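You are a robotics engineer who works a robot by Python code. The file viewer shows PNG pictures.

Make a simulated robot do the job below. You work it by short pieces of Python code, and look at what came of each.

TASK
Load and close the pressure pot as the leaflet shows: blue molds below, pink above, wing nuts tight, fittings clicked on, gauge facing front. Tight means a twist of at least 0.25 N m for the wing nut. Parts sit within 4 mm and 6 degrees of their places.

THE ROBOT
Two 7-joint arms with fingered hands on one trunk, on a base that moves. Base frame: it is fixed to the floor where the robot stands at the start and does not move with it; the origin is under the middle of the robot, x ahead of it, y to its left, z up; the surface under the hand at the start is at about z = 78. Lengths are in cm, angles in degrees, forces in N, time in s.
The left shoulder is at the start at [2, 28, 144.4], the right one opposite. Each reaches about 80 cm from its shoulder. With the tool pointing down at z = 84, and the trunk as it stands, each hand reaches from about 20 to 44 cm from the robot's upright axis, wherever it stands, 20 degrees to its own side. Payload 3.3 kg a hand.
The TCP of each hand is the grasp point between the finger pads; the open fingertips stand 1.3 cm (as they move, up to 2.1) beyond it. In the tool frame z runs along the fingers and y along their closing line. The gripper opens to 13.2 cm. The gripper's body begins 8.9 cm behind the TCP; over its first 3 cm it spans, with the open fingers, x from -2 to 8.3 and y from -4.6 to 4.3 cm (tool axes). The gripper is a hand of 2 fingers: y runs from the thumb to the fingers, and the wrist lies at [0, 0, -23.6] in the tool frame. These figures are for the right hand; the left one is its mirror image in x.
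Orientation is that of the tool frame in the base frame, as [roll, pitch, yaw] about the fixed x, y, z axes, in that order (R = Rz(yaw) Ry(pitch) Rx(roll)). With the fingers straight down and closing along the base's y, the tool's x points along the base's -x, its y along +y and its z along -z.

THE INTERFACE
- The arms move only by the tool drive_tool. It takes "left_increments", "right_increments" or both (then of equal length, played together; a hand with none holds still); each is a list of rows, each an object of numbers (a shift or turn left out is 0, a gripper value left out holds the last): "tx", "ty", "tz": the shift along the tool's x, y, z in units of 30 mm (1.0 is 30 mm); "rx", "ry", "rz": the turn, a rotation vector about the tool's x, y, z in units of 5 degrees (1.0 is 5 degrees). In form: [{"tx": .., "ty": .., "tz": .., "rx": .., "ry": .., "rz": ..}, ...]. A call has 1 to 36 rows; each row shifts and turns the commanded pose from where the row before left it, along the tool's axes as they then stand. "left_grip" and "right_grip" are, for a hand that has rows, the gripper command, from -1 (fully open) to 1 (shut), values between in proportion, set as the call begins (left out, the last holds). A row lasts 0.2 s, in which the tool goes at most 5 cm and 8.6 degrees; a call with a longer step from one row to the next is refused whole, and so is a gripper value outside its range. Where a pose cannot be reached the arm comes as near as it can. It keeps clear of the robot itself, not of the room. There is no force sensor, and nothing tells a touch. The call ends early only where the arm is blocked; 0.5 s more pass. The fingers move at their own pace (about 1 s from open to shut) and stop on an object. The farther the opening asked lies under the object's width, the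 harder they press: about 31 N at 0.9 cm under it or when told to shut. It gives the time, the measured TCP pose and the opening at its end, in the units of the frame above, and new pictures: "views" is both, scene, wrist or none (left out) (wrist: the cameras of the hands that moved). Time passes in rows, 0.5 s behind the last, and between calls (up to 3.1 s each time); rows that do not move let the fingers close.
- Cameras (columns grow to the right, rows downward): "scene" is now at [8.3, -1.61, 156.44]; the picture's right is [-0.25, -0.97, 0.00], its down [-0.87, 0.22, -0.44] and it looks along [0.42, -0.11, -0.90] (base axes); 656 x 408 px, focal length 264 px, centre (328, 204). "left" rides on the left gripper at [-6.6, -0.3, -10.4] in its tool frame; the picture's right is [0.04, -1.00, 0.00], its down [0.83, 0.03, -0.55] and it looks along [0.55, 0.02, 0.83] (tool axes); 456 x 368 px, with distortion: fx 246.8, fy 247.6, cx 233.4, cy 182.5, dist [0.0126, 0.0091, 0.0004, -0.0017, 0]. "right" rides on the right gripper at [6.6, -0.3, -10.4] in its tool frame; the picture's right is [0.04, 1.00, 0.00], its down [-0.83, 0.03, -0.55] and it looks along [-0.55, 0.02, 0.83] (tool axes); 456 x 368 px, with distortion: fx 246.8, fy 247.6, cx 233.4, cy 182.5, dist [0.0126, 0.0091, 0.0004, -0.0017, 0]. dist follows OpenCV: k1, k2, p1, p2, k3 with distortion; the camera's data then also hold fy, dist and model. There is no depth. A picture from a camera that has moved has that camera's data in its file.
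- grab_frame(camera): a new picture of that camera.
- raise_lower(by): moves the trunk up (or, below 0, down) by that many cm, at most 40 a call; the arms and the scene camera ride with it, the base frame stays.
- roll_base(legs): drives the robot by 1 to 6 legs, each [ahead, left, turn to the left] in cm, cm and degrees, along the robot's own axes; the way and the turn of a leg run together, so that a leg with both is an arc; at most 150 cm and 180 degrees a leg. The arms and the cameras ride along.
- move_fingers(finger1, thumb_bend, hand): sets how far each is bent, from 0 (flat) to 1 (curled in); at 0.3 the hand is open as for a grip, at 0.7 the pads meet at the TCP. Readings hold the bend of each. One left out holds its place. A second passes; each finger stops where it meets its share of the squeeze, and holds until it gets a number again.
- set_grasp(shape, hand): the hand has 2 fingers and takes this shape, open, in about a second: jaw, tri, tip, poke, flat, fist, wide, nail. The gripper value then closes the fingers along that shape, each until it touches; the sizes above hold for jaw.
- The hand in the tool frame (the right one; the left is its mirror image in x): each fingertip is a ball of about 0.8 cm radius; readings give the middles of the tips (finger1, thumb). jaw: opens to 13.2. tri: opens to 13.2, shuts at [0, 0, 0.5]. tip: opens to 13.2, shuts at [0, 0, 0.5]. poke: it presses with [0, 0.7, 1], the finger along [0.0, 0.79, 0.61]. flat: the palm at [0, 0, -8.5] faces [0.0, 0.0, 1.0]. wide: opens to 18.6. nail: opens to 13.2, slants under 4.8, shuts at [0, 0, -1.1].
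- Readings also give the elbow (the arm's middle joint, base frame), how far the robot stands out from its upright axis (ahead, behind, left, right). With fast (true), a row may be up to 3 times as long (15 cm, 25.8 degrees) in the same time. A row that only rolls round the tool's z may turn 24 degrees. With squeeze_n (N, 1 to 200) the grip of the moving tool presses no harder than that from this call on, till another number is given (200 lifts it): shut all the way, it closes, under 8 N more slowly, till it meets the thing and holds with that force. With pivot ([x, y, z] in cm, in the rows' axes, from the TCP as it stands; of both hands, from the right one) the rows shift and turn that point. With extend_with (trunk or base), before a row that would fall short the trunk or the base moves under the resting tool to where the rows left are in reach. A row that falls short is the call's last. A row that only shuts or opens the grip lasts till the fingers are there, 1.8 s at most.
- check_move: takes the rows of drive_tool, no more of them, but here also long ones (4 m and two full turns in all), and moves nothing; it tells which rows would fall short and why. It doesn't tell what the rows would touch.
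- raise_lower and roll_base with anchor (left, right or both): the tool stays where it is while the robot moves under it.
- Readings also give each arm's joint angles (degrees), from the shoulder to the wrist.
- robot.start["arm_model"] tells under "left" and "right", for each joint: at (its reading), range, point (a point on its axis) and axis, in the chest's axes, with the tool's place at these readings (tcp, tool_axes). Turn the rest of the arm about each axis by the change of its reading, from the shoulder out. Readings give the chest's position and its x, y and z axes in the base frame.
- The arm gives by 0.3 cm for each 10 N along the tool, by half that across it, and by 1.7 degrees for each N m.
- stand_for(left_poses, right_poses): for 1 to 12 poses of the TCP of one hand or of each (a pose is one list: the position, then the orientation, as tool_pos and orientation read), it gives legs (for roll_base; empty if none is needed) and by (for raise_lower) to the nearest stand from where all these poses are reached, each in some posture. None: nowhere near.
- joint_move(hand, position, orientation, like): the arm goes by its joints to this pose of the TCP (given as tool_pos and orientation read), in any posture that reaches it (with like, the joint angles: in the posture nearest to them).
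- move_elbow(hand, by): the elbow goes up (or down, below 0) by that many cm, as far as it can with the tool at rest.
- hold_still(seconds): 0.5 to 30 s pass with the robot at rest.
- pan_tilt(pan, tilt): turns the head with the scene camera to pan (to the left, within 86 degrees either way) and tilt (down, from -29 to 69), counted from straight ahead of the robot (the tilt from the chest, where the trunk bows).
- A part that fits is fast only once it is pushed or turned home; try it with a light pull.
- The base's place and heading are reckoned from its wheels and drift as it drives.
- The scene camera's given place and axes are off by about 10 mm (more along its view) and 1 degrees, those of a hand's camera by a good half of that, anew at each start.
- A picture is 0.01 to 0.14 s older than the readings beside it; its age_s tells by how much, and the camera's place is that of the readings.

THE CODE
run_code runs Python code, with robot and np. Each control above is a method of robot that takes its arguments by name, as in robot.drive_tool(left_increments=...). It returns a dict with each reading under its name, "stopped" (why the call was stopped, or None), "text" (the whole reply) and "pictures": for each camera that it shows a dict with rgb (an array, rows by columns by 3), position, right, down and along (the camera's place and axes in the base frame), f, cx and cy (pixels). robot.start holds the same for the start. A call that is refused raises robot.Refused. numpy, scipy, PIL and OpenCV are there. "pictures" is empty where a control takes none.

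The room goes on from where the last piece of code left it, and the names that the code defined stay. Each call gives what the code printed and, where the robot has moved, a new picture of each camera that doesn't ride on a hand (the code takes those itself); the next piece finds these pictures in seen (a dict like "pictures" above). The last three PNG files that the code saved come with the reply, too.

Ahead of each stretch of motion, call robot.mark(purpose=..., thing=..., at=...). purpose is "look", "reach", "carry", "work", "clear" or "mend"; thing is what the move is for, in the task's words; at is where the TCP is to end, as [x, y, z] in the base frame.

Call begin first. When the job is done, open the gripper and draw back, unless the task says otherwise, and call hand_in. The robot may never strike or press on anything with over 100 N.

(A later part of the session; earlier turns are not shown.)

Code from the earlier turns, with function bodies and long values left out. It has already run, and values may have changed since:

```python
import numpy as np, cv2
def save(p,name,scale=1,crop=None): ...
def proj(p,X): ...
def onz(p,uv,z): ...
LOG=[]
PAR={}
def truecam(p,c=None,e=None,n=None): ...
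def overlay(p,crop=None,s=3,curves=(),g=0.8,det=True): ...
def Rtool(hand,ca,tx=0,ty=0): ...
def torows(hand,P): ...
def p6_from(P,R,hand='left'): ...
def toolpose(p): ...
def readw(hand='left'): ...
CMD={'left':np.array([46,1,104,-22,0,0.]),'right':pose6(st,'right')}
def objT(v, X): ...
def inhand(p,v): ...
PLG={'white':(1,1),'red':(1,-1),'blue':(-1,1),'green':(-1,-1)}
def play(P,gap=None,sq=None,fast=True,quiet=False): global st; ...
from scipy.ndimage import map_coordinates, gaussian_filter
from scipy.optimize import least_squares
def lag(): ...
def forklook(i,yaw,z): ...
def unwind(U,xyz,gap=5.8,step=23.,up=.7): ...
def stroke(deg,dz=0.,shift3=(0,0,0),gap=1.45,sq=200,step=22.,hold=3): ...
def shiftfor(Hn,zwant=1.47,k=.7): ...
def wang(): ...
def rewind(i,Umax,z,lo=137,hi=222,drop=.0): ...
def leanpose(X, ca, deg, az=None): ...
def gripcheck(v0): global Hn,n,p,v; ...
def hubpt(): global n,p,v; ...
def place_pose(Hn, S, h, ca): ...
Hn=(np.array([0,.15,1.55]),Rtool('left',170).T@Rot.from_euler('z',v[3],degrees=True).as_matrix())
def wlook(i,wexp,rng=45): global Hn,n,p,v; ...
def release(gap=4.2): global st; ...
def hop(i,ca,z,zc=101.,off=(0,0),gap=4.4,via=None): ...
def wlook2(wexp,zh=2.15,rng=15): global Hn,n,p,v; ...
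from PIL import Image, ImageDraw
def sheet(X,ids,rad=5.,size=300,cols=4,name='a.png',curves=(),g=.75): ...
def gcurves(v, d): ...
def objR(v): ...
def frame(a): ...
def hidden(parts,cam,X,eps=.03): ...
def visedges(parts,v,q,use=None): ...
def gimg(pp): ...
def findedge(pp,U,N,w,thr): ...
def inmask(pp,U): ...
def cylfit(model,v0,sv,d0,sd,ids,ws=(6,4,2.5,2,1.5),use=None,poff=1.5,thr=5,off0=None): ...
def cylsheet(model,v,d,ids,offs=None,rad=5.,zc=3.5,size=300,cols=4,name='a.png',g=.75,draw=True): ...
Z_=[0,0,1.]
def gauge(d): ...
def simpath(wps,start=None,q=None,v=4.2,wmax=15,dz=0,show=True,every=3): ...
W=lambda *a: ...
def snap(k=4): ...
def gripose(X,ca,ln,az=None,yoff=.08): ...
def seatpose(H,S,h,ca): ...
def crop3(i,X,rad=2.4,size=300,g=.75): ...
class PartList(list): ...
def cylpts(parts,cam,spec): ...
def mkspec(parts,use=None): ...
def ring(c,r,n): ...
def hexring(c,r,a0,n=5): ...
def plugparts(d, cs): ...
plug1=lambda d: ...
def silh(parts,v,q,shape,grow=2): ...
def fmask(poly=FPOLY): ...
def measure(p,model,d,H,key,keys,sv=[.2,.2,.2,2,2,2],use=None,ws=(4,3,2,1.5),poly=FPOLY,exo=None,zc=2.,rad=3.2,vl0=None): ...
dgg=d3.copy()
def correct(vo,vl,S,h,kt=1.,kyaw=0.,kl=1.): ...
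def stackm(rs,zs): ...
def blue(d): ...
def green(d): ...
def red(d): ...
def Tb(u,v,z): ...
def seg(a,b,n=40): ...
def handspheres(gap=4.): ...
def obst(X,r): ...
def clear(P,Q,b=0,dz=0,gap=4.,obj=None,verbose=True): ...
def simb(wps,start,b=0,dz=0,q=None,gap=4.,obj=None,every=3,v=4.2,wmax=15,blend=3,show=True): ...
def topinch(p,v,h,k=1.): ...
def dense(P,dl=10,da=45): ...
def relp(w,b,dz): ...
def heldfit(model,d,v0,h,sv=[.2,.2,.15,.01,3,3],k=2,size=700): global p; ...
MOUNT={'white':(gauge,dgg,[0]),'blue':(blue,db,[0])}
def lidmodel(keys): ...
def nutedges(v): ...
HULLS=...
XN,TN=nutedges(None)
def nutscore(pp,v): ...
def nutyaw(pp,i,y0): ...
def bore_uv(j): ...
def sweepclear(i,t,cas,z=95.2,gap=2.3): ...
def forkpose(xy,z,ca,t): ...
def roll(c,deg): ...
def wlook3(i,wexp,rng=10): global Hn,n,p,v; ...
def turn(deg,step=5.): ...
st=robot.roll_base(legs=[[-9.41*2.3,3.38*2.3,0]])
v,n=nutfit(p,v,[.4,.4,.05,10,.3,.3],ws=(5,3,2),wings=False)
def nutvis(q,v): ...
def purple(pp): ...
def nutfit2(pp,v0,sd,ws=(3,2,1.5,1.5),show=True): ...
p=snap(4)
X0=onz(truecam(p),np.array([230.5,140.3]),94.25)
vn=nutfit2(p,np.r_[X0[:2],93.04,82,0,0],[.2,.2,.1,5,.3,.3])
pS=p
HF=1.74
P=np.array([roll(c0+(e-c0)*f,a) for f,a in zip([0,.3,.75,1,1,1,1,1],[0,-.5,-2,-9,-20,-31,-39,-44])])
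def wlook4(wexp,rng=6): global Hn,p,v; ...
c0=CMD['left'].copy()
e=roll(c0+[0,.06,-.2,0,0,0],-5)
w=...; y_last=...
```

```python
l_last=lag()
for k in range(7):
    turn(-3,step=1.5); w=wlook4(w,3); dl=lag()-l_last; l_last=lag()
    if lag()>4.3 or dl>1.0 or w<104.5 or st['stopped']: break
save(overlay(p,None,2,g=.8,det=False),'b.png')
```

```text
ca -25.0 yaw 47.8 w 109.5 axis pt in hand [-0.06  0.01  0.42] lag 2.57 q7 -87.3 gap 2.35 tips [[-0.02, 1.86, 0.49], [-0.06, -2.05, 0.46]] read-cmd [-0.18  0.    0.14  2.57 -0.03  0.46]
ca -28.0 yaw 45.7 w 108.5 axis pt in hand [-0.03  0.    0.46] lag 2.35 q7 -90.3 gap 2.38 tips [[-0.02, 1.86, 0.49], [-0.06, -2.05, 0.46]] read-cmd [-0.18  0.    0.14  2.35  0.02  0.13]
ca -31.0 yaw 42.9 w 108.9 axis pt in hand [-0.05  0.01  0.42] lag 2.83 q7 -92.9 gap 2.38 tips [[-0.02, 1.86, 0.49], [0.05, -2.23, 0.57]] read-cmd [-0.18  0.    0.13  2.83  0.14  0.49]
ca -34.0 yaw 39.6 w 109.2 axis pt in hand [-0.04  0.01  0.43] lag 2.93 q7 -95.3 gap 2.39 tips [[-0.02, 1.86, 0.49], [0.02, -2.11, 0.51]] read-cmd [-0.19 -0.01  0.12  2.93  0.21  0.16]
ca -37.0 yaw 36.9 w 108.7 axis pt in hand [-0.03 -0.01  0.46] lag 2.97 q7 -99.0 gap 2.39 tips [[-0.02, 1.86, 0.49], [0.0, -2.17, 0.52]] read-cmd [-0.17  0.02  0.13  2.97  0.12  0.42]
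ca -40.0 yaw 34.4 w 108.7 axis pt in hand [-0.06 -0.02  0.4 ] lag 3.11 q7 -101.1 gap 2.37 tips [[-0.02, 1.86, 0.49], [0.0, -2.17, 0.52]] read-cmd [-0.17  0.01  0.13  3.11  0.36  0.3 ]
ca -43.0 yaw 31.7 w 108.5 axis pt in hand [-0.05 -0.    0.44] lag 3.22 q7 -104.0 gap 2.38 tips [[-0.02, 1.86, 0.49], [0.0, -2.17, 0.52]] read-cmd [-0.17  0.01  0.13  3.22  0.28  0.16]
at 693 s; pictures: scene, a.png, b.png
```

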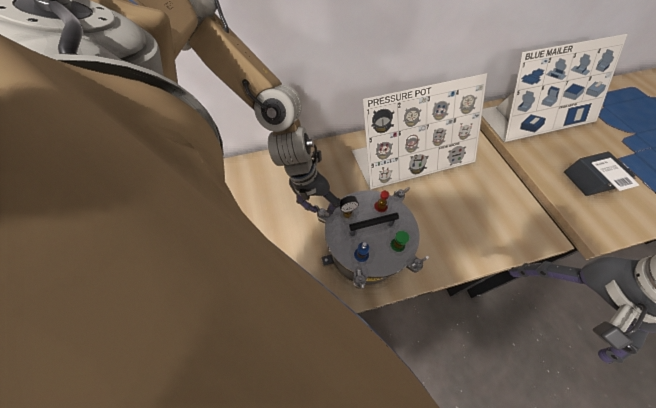

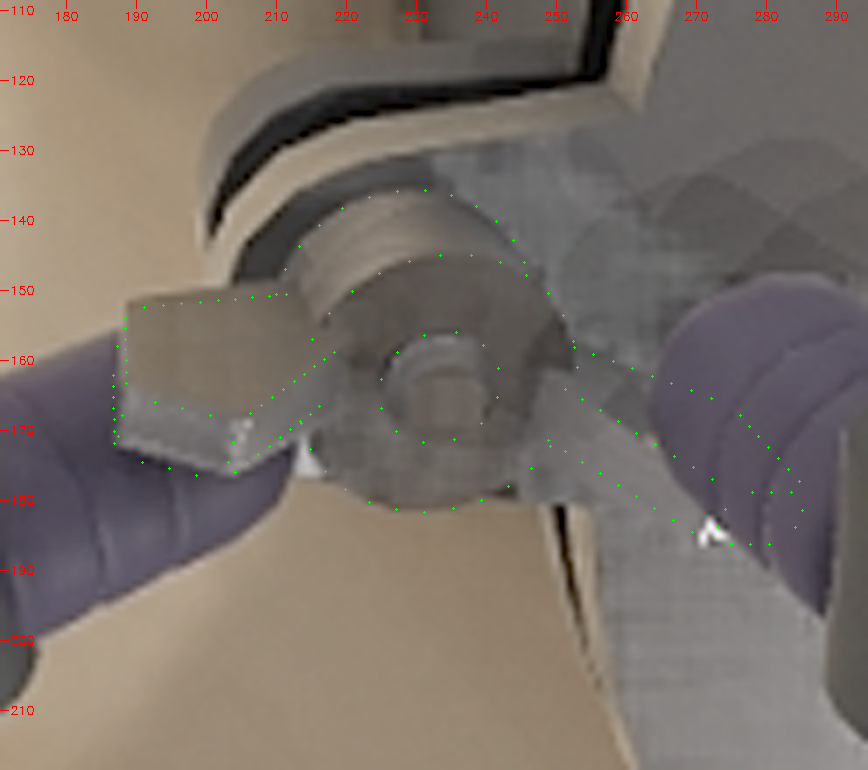

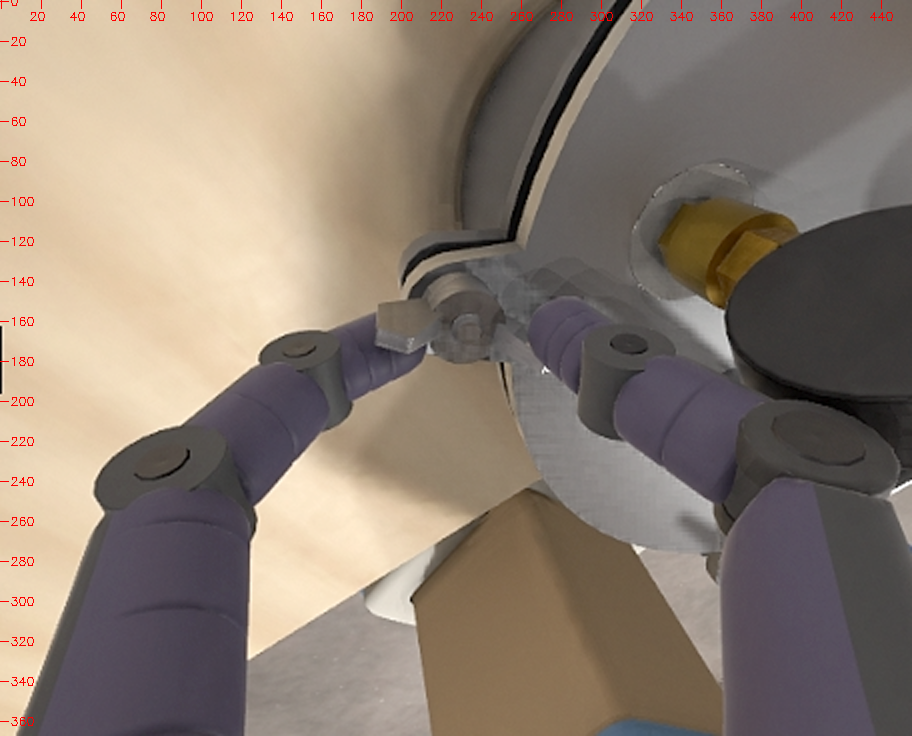

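```python
l_last=lag()
for k in range(8):
    turn(-3,step=1.5); w=wlook4(w,3); dl=lag()-l_last; l_last=lag()
    if lag()>4.4 or dl>.9 or w<104.5 or st['stopped']: break
save(overlay(p,None,2,g=.8,det=False),'b.png')
```

```text
ca -46.0 yaw 27.5 w 109.6 axis pt in hand [-0.04 -0.    0.47] lag 3.25 q7 -106.9 gap 2.36 tips [[-0.02, 1.86, 0.49], [0.0, -2.17, 0.52]] read-cmd [-0.16  0.02  0.14  3.25  0.3   0.2 ]
ca -49.0 yaw 24.7 w 109.9 axis pt in hand [-0.04 -0.02  0.47] lag 3.59 q7 -109.6 gap 2.4 tips [[-0.02, 1.86, 0.49], [0.0, -2.17, 0.52]] read-cmd [-0.15  0.03  0.12  3.59  0.27  0.21]
ca -52.0 yaw 21.8 w 109.8 axis pt in hand [-0.04  0.01  0.47] lag 3.61 q7 -112.3 gap 2.34 tips [[-0.06, 1.98, 0.47], [0.0, -2.17, 0.52]] read-cmd [-0.16  0.02  0.15  3.61  0.23  0.  ]
ca -55.0 yaw 18.9 w 109.7 axis pt in hand [-0.04 -0.02  0.48] lag 3.70 q7 -115.3 gap 2.38 tips [[-0.06, 1.98, 0.47], [0.0, -2.17, 0.52]] read-cmd [-0.14  0.03  0.14  3.7   0.55  0.27]
ca -58.0 yaw 16.3 w 109.7 axis pt in hand [-0.05  0.01  0.44] lag 4.14 q7 -117.9 gap 2.38 tips [[-0.06, 1.98, 0.47], [0.0, -2.17, 0.52]] read-cmd [-0.16  0.02  0.14  4.14  0.44  0.3 ]
ca -61.0 yaw 15.8 w 108.5 axis pt in hand [-0.03 -0.02  0.47] lag 5.37 q7 -120.1 gap 2.4 tips [[-0.06, 1.98, 0.47], [0.07, -2.27, 0.48]] read-cmd [-0.13  0.04  0.14  5.37  0.13  0.15]
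at 697 s; pictures: scene, a.png, b.png
```

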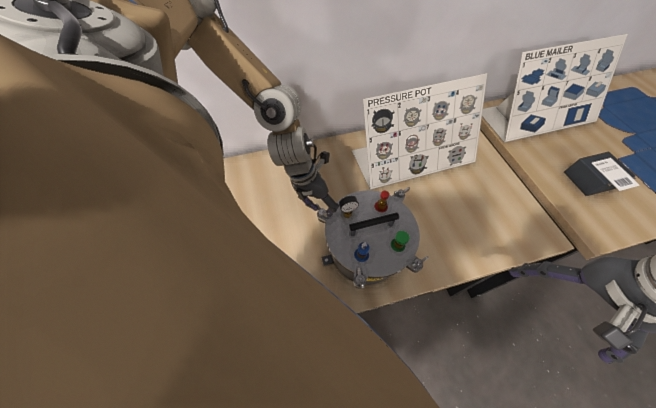

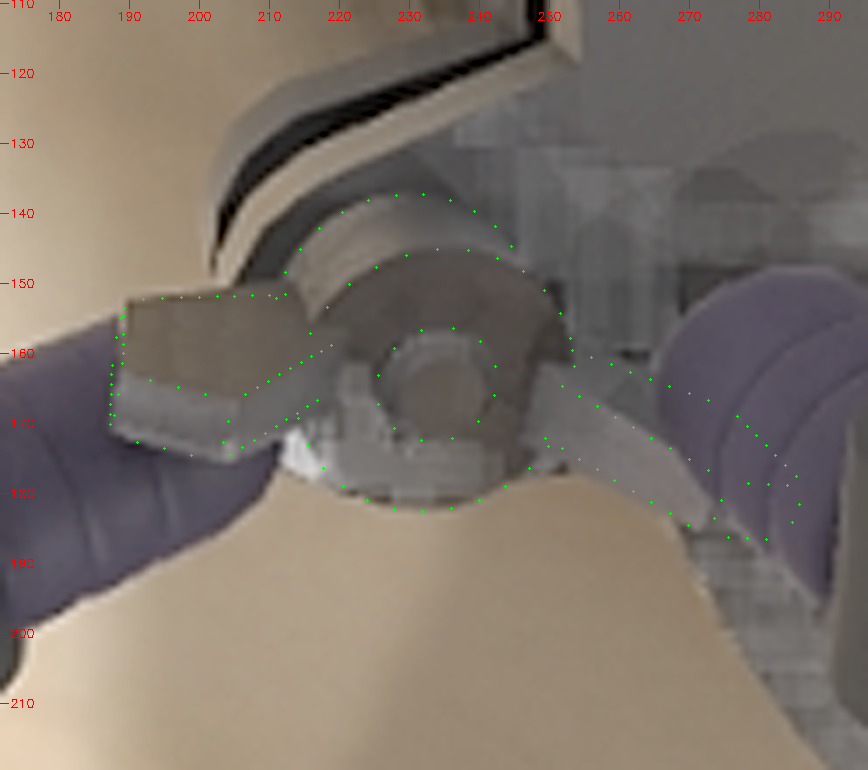

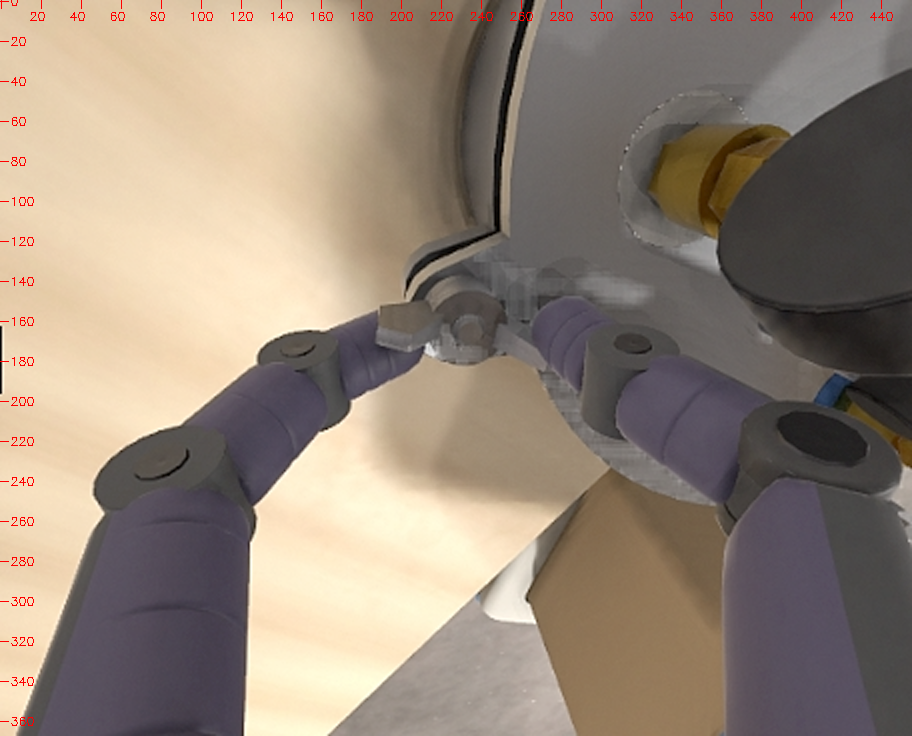

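```python
robot.mark(purpose='clear',thing='wing nut',at=[47.2,2.3,98.])
c0=CMD['left'].copy(); ax=-Rtool('left',*c0[3:])[:,2]
P=np.array([roll(c0,a)+np.r_[ax*h,0,0,0] for a,h in((0,0),(7,0),(17,.1),(26,.8),(31,2.0),(33,2.8))])
play(P); p=snap(4); P_,R_=toolpose(p); v0=np.r_[v[:3],16,0,0]; va=nutfit2(p,v0,[.25,.25,.1,5,.3,.3],ws=(5,3,2,1.5,1.5)); A0=p['A']; t0=st['time_s']; print(va)
st=robot.hold_still(seconds=25); p=snap(4); vb_=nutfit2(p,va,[.1,.1,.1,5,.3,.3]); print(vb_,'dt',st['time_s']-t0,'yaw change',vb_[3]-va[3])
u=proj(truecam(p),va[:3]+[0,0,1.3]).astype(int); D=np.abs(p['A']-A0).mean(2)[u[1]-50:u[1]+50,u[0]-55:u[0]+55]; Image.fromarray(cv2.resize(np.clip(D*6,0,255).astype(np.uint8),(660,600),interpolation=cv2.INTER_NEAREST)).save('b.png')
```

```text
rows 5 t 1.4 stopped None gap 2.02 q7 -90.9 read-cmd [-0.2  -0.02  0.05 -0.64 -0.    0.  ]
[46.51  1.41 93.1  16.8  -0.38 -0.08]
[46.51  1.39 93.14 16.71 -0.71 -0.18] dt 25.0 yaw change -0.08723051123440939
at 723 s; pictures: scene, a.png, b.png
```

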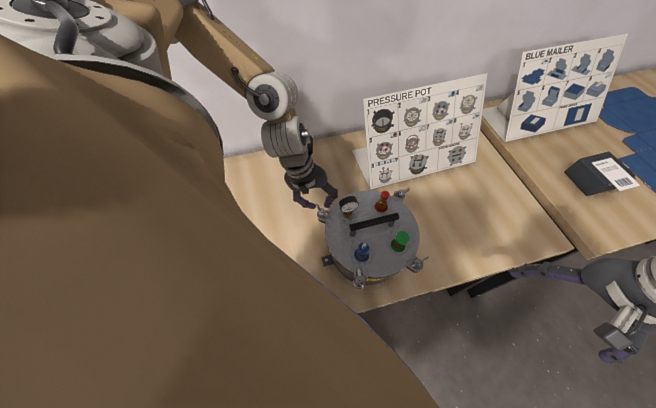

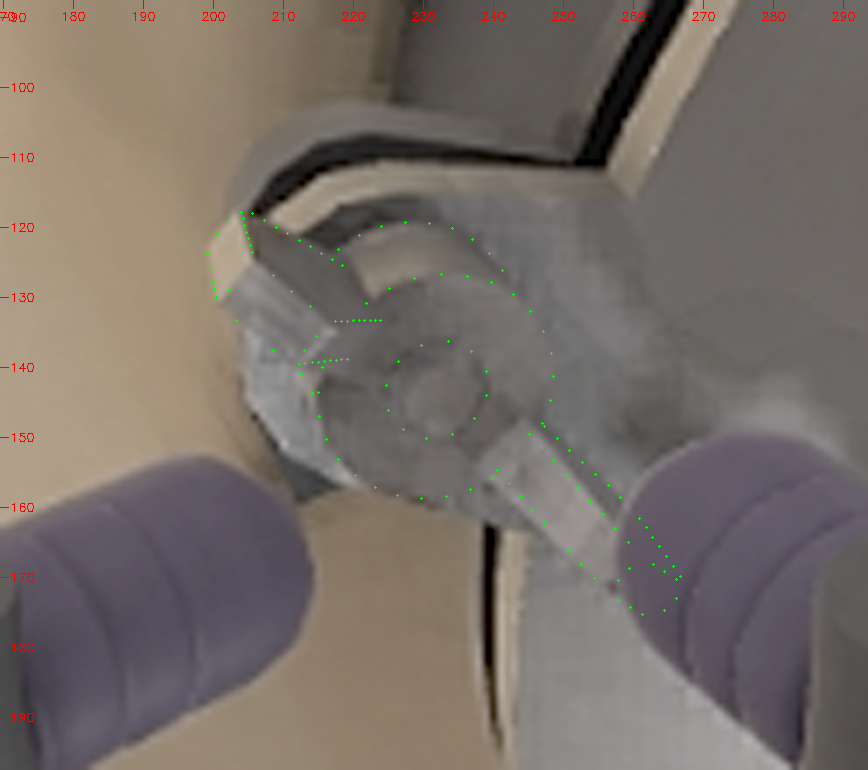

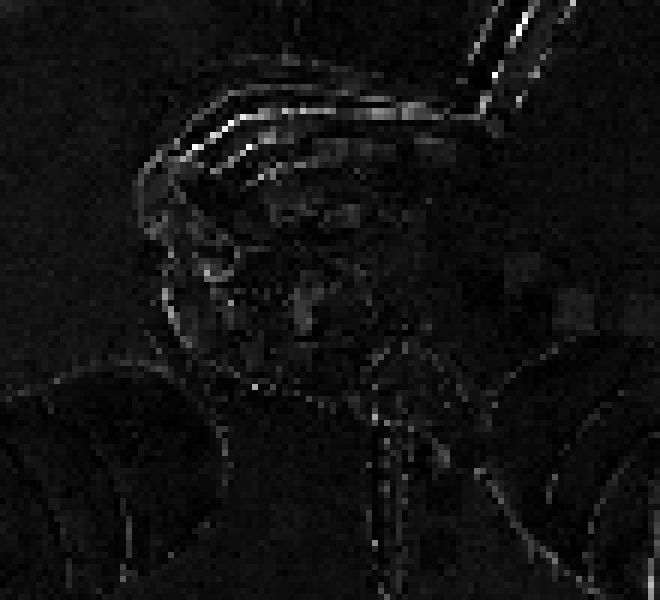

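```python
c=CMD['left'].copy(); lift=np.r_[c[:3]+[2.5,4.5,4.5],c[3]+12,c[4:]]; fin=leanpose(np.array([56.,9.,106.]),40,24)
Pa,Qa=simb([lift],c,gap=2.,show=False,v=3.5); Pb,Qb=simb([fin],lift,q=Qa[-1,4:11],gap=17,show=False)
r=robot.check_move(left_increments=torows('left',np.r_[Pa,Pb[1:]]))['text']; assert 'every row' in r,r
robot.mark(purpose='clear',thing='pressure pot',at=[56.,9.,106.])
play(Pa); play(Pb,gap=18.6,sq=200)
p=snap(6); pF=p; KEYS=['green','blue','red','white']
vl,_,_=cylfit(lidmodel(KEYS),PAR['lidp'].copy(),[.4,.4,.15,.6,.5,.5],np.zeros(1),[1e-3],[pF['id']],ws=(3,2.5,2,1.5),poff=.01,thr=2.5)
q=truecam(pF); cur=[]
for k,(mod,dd,use) in MOUNT.items():
    S=objT(vl,np.array([PLG[k][0]*5.8,PLG[k][1]*4.8,.71])); v0=np.r_[S,vl[3:]]
    vv,_,_=cylfit(mod,v0,[.02,.02,.4,3 if k=='white' else .01,1,1],dd,np.full(len(dd),1e-3),[pF['id']],ws=(3,2,1.5),poff=.01,use=[0,2] if k=='white' else None)
    print('==',k,'foot over hex %.2f'%(vv[2]-S[2]),'yaw diff %.1f'%(vv[3]-vl[3]),'tilt',vv[4:]-vl[4:]); cur.append(visedges(mod(dd),v0,q)[1])
pp=dict(pF); pp['rgb']=pF['A'].astype(np.uint8); u=proj(q,vl[:3]+[0,0,1]).astype(int)
im=np.array(overlay(pp,(u[0]-115,u[1]-95,u[0]+115,u[1]+85),4.5,curves=cur,g=.8,det=False)); Image.fromarray(im[::-1,::-1]).save('a.png')
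ps=robot.grab_frame(camera='scene')['pictures']['scene']['rgb']; Image.fromarray(cv2.resize(ps[170:300,300:450],(1050,910),interpolation=cv2.INTER_CUBIC)).save('b.png')
```

```text
clear: [('hand-nut', 0.4, 0), ('hand-gauge', 2.0, 0), ('hand-pot', 3.8, 0)]
   clear: [('hand-gauge', 3.5, 0)]
rows 4 t 1.1 stopped None gap 2.01 q7 -82.5 read-cmd [-0.21 -0.21 -0.01 -0.35 -0.19 -0.09]
rows 7 t 1.9 stopped None gap 18.53 q7 -50.5 read-cmd [-0.1  -0.15  0.23 -0.35 -0.01  0.12]
pose [ 36.56  -7.99  92.95 -11.1    0.04   0.02] +- [0.02 0.02 0.02 0.08 0.07 0.07] 
 dims [0.] 
 offs [ 0. -0.] n [467] med 0.33389649383388403
pose [ 43.18  -4.39  93.68 -13.12   0.71  -0.32] +- [0.02 0.02 0.03 0.35 0.42 0.38] 
 dims [1.19 1.62 0.98 2.81 4.92 2.39 0.87 0.01] 
 offs [-0. -0.] n [157] med 0.3618406444027721
== white foot over hex 0.03 yaw diff -2.0 tilt [ 0.67 -0.34]
pose [ 31.79  -2.17  93.65 -11.1    0.05  -0.84] +- [0.02 0.02 0.03 0.01 0.38 0.62] 
 dims [1.29 2.65 4.18 0.43 6.12] 
 offs [0. 0.] n [144] med 0.4143120770448231
== blue foot over hex -0.01 yaw diff 0.0 tilt [ 0.01 -0.86]
pose [ 41.32 -13.82  93.61 -11.1    0.25  -0.09] +- [0.02 0.02 0.03 0.01 0.55 0.44] 
 dims [1.08 4.47 5.66 0.69] 
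 offs [0. 0.] n [116] med 0.4603919589372791
== red foot over hex -0.05 yaw diff -0.0 tilt [ 0.22 -0.11]
pose [ 29.95 -11.59  93.72 -11.1   -0.48   0.72] +- [0.02 0.02 0.03 0.01 0.45 0.51] 
 dims [1.59 3.38 4.38] 
 offs [0. 0.] n [107] med 0.5093770032981064
== green foot over hex 0.06 yaw diff -0.0 tilt [-0.52  0.7 ]
at 726 s; pictures: scene, a.png, b.png
```

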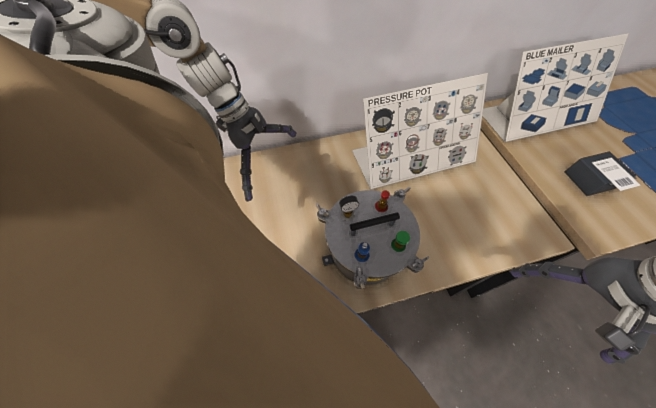

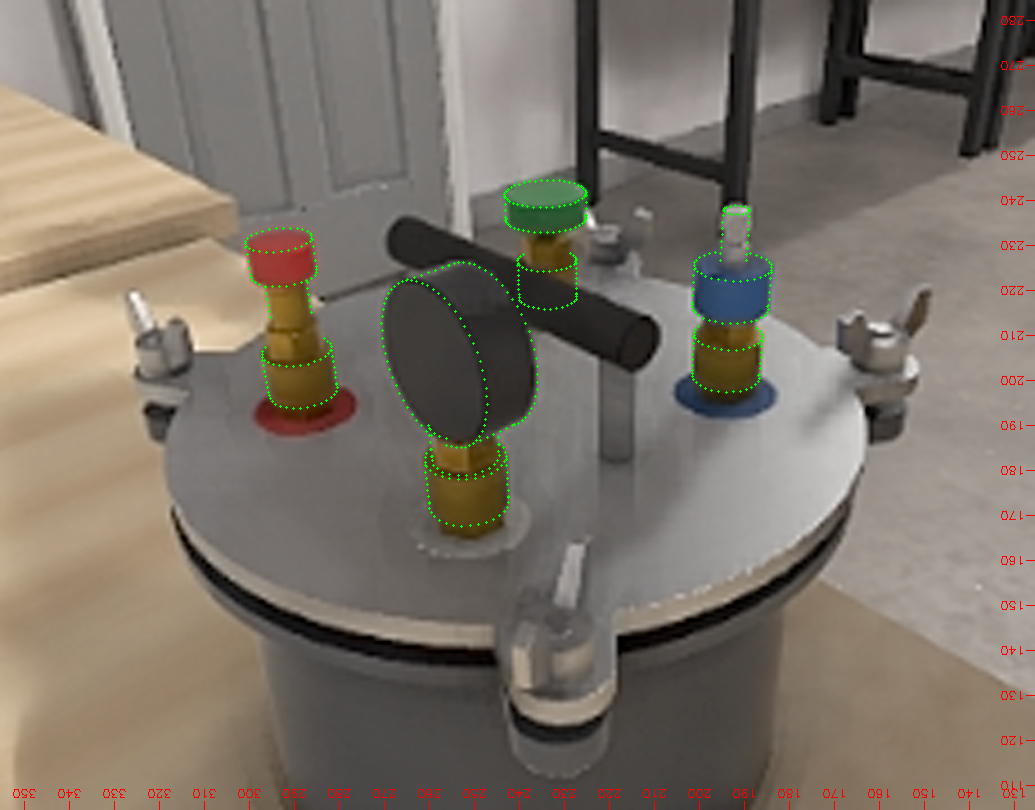

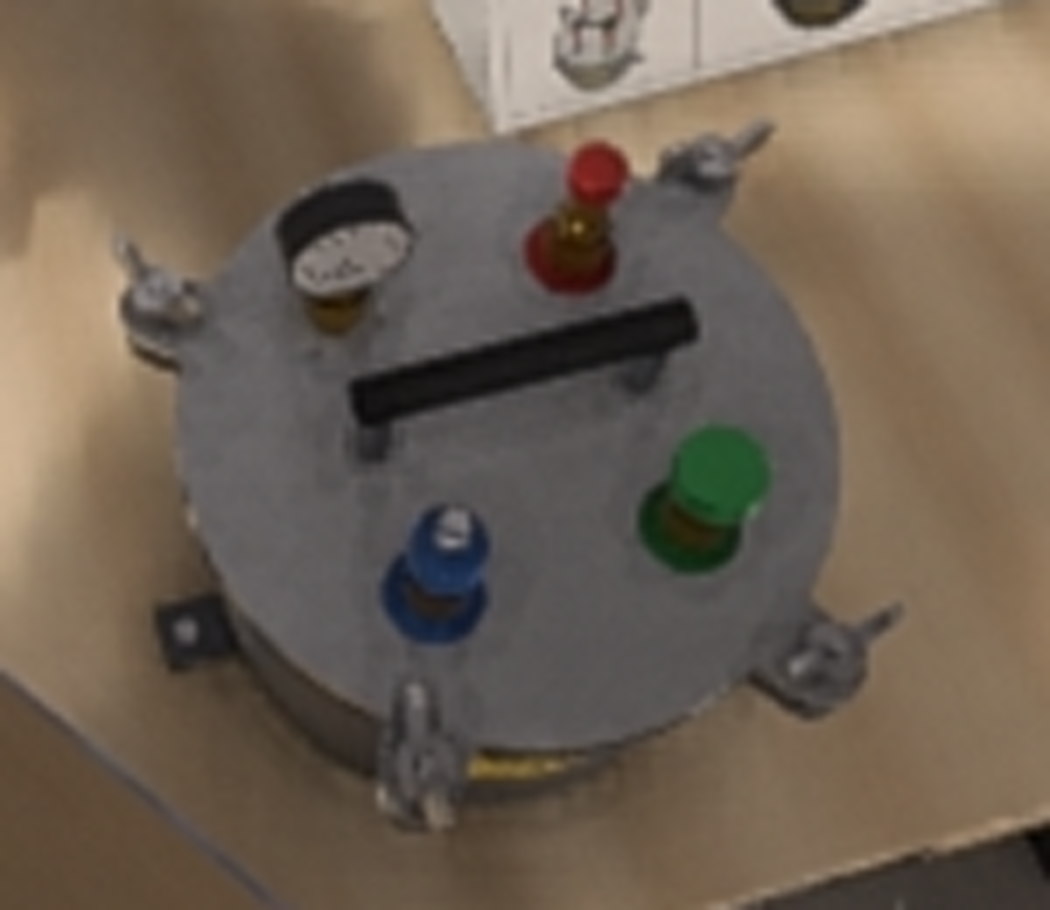

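```python
print([(pp['id'],pp['epoch'],np.round(toolpose(pp)[0],1).tolist(),round(p6_from(*toolpose(pp))[3])) for pp in LOG if pp['epoch']==5 and pp['cam']=='left'][:6],len(LOG))
def gaugecheck(j,poly=None):
    pp=LOG[j]; pp.pop('ex',None)
    if poly is not None: pp['ex']=fmask(poly)
    v0=PAR['lidp']+[-.08,.08,.05,0,0,0]
    vl,_,_=cylfit(lidmodel(KEYS),v0,[.3,.3,.1,.4,.4,.4],np.zeros(1),[1e-3],[j],ws=(3,2.5,2,1.5),poff=.01,thr=2.5)
    S=objT(vl,np.array([5.8,4.8,.71])); g0=np.r_[S,vl[3:]]
    vv,_,_=cylfit(gauge,g0,[.06,.06,.3,4,1,1],dgg,np.r_[[1e-3]*5,.03,.03,.03],[j],ws=(3,2,1.5,1.5),poff=.01,use=[0,2])
    print('==',j,'foot',vv[:3]-S,'yaw vs lid %.1f'%(vv[3]-vl[3]),'yaw abs %.1f'%vv[3],'tilt',vv[4:]-vl[4:]); return vv
j0=[pp['id'] for pp in LOG if pp['epoch']==5 and pp['cam']=='left'][0]
FP2=[(0,368),(45,235),(58,212),(130,162),(200,148),(216,160),(216,182),(180,203),(128,262),(122,368),(358,368),(350,250),(284,215),(256,176),(258,150),(285,146),(332,162),(440,205),(456,300),(456,368)]
va_=gaugecheck(j0,FP2); vb2=gaugecheck(pF['id']); vc=gaugecheck(len(LOG)-2,FP2); vd=gaugecheck(len(LOG)-4,FP2)
ims=[]
for j,vv in((j0,va_),(pF['id'],vb2),(len(LOG)-2,vc),(len(LOG)-4,vd)):
    cylsheet(gauge,vv,dgg,[j],size=450,cols=1,rad=5,name='t.png'); ims.append(np.array(Image.open('t.png')))
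Image.fromarray(np.hstack(ims)).save('a.png')
```

```text
[(338, 5, [48.8, 3.4, 104.6], 52), (339, 5, [46.6, 1.5, 97.1], 52), (340, 5, [46.6, 1.5, 97.1], 52), (341, 5, [46.7, 1.4, 95.5], 9), (342, 5, [46.6, 1.5, 95.2], 4), (343, 5, [46.6, 1.5, 95.4], 0)] 364
pose [ 36.26  -8.05  93.09 -11.33  -0.04   0.09] +- [0.01 0.02 0.02 0.06 0.09 0.08] 
 dims [-0.] 
 offs [0. 0.] n [320] med 0.28981941080041757
pose [ 42.88  -4.48  93.76 -12.34   0.54  -0.15] +- [0.03 0.04 0.06 0.28 0.47 0.27] 
 dims [ 1.19  1.62  0.98  2.81  4.92  2.36  0.9  -0.01] 
 offs [-0. -0.] n [157] med 0.37478280938921166
== 338 foot [-0.   -0.   -0.02] yaw vs lid -1.0 yaw abs -12.3 tilt [ 0.58 -0.24]
pose [ 36.56  -7.99  92.95 -11.11   0.04   0.02] +- [0.02 0.02 0.02 0.08 0.07 0.07] 
 dims [0.] 
 offs [ 0. -0.] n [467] med 0.3345510211457556
pose [ 43.2   -4.36  93.7  -13.09   0.81  -0.25] +- [0.04 0.04 0.04 0.38 0.5  0.41] 
 dims [ 1.19  1.62  0.98  2.81  4.92  2.38  0.89 -0.01] 
 offs [-0. -0.] n [156] med 0.28146221435481933
== 363 foot [0.03 0.03 0.04] yaw vs lid -2.0 yaw abs -13.1 tilt [ 0.77 -0.28]
pose [ 36.44  -8.05  93.07 -11.19  -0.07  -0.02] +- [0.01 0.   0.01 0.04 0.06 0.07] 
 dims [0.] 
 offs [-0. -0.] n [237] med 0.3433913633401426
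pose [ 43.09  -4.45  93.8  -10.99   0.23  -0.66] +- [0.03 0.02 0.04 0.35 0.26 0.24] 
 dims [ 1.19  1.62  0.98  2.81  4.92  2.4   0.86 -0.01] 
 offs [-0. -0.] n [89] med 0.2467646318461353
== 362 foot [0.02 0.02 0.02] yaw vs lid 0.2 yaw abs -11.0 tilt [ 0.3  -0.64]
pose [ 36.76  -8.07  93.17 -11.14   0.76  -0.84] +- [0.02 0.01 0.03 0.09 0.17 0.15] 
 dims [-0.] 
 offs [-0. -0.] n [107] med 0.8986613643317649
pose [ 43.38  -4.53  94.04 -11.89  -0.53  -1.51] +- [0.03 0.02 0.06 0.41 0.35 0.6 ] 
 dims [ 1.19  1.62  0.98  2.81  4.92  2.37  0.89 -0.01] 
 offs [-0. -0.] n [49] med 0.8894070400004555
== 360 foot [ 0.02 -0.03  0.01] yaw vs lid -0.8 yaw abs -11.9 tilt [-1.29 -0.67]
at 726 s; pictures: t.png, a.png
```

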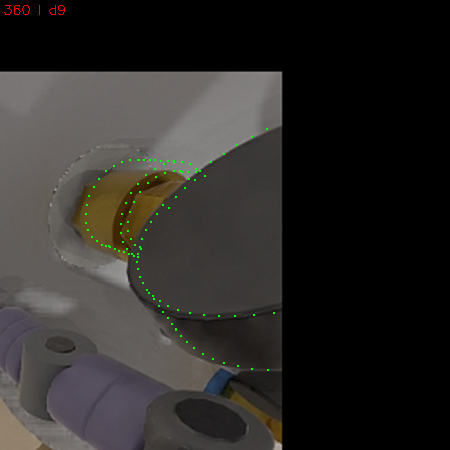

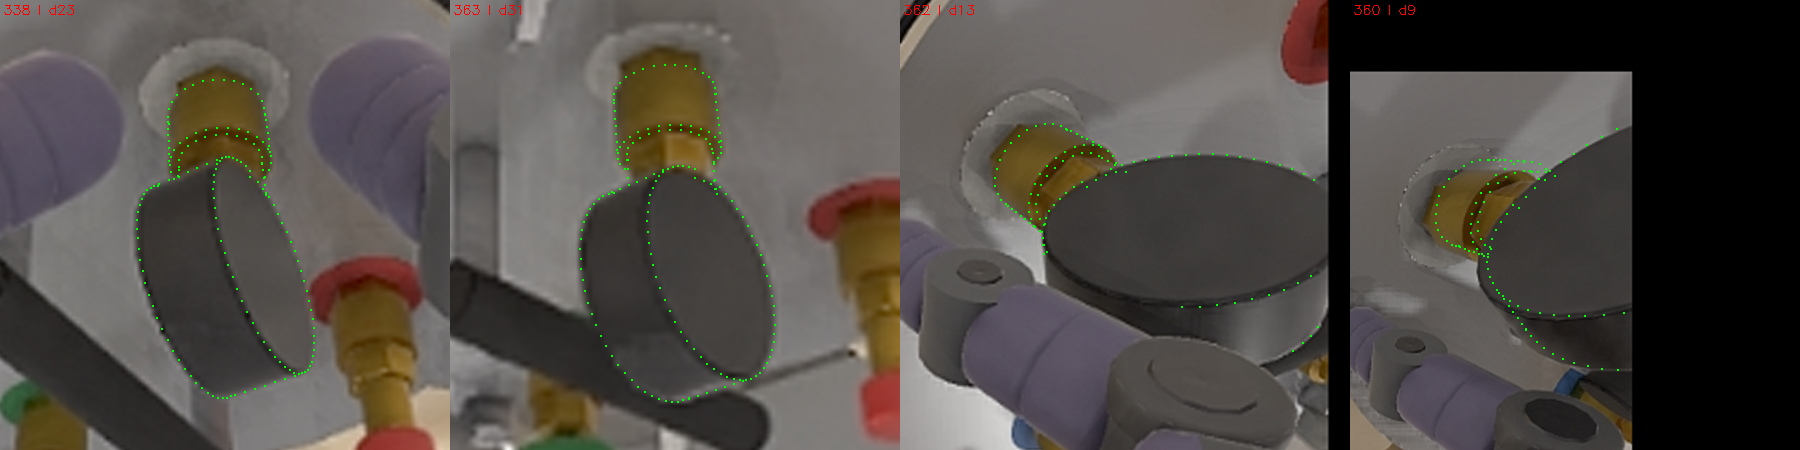

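Request:
hand_in()

```text
Handed in.
```

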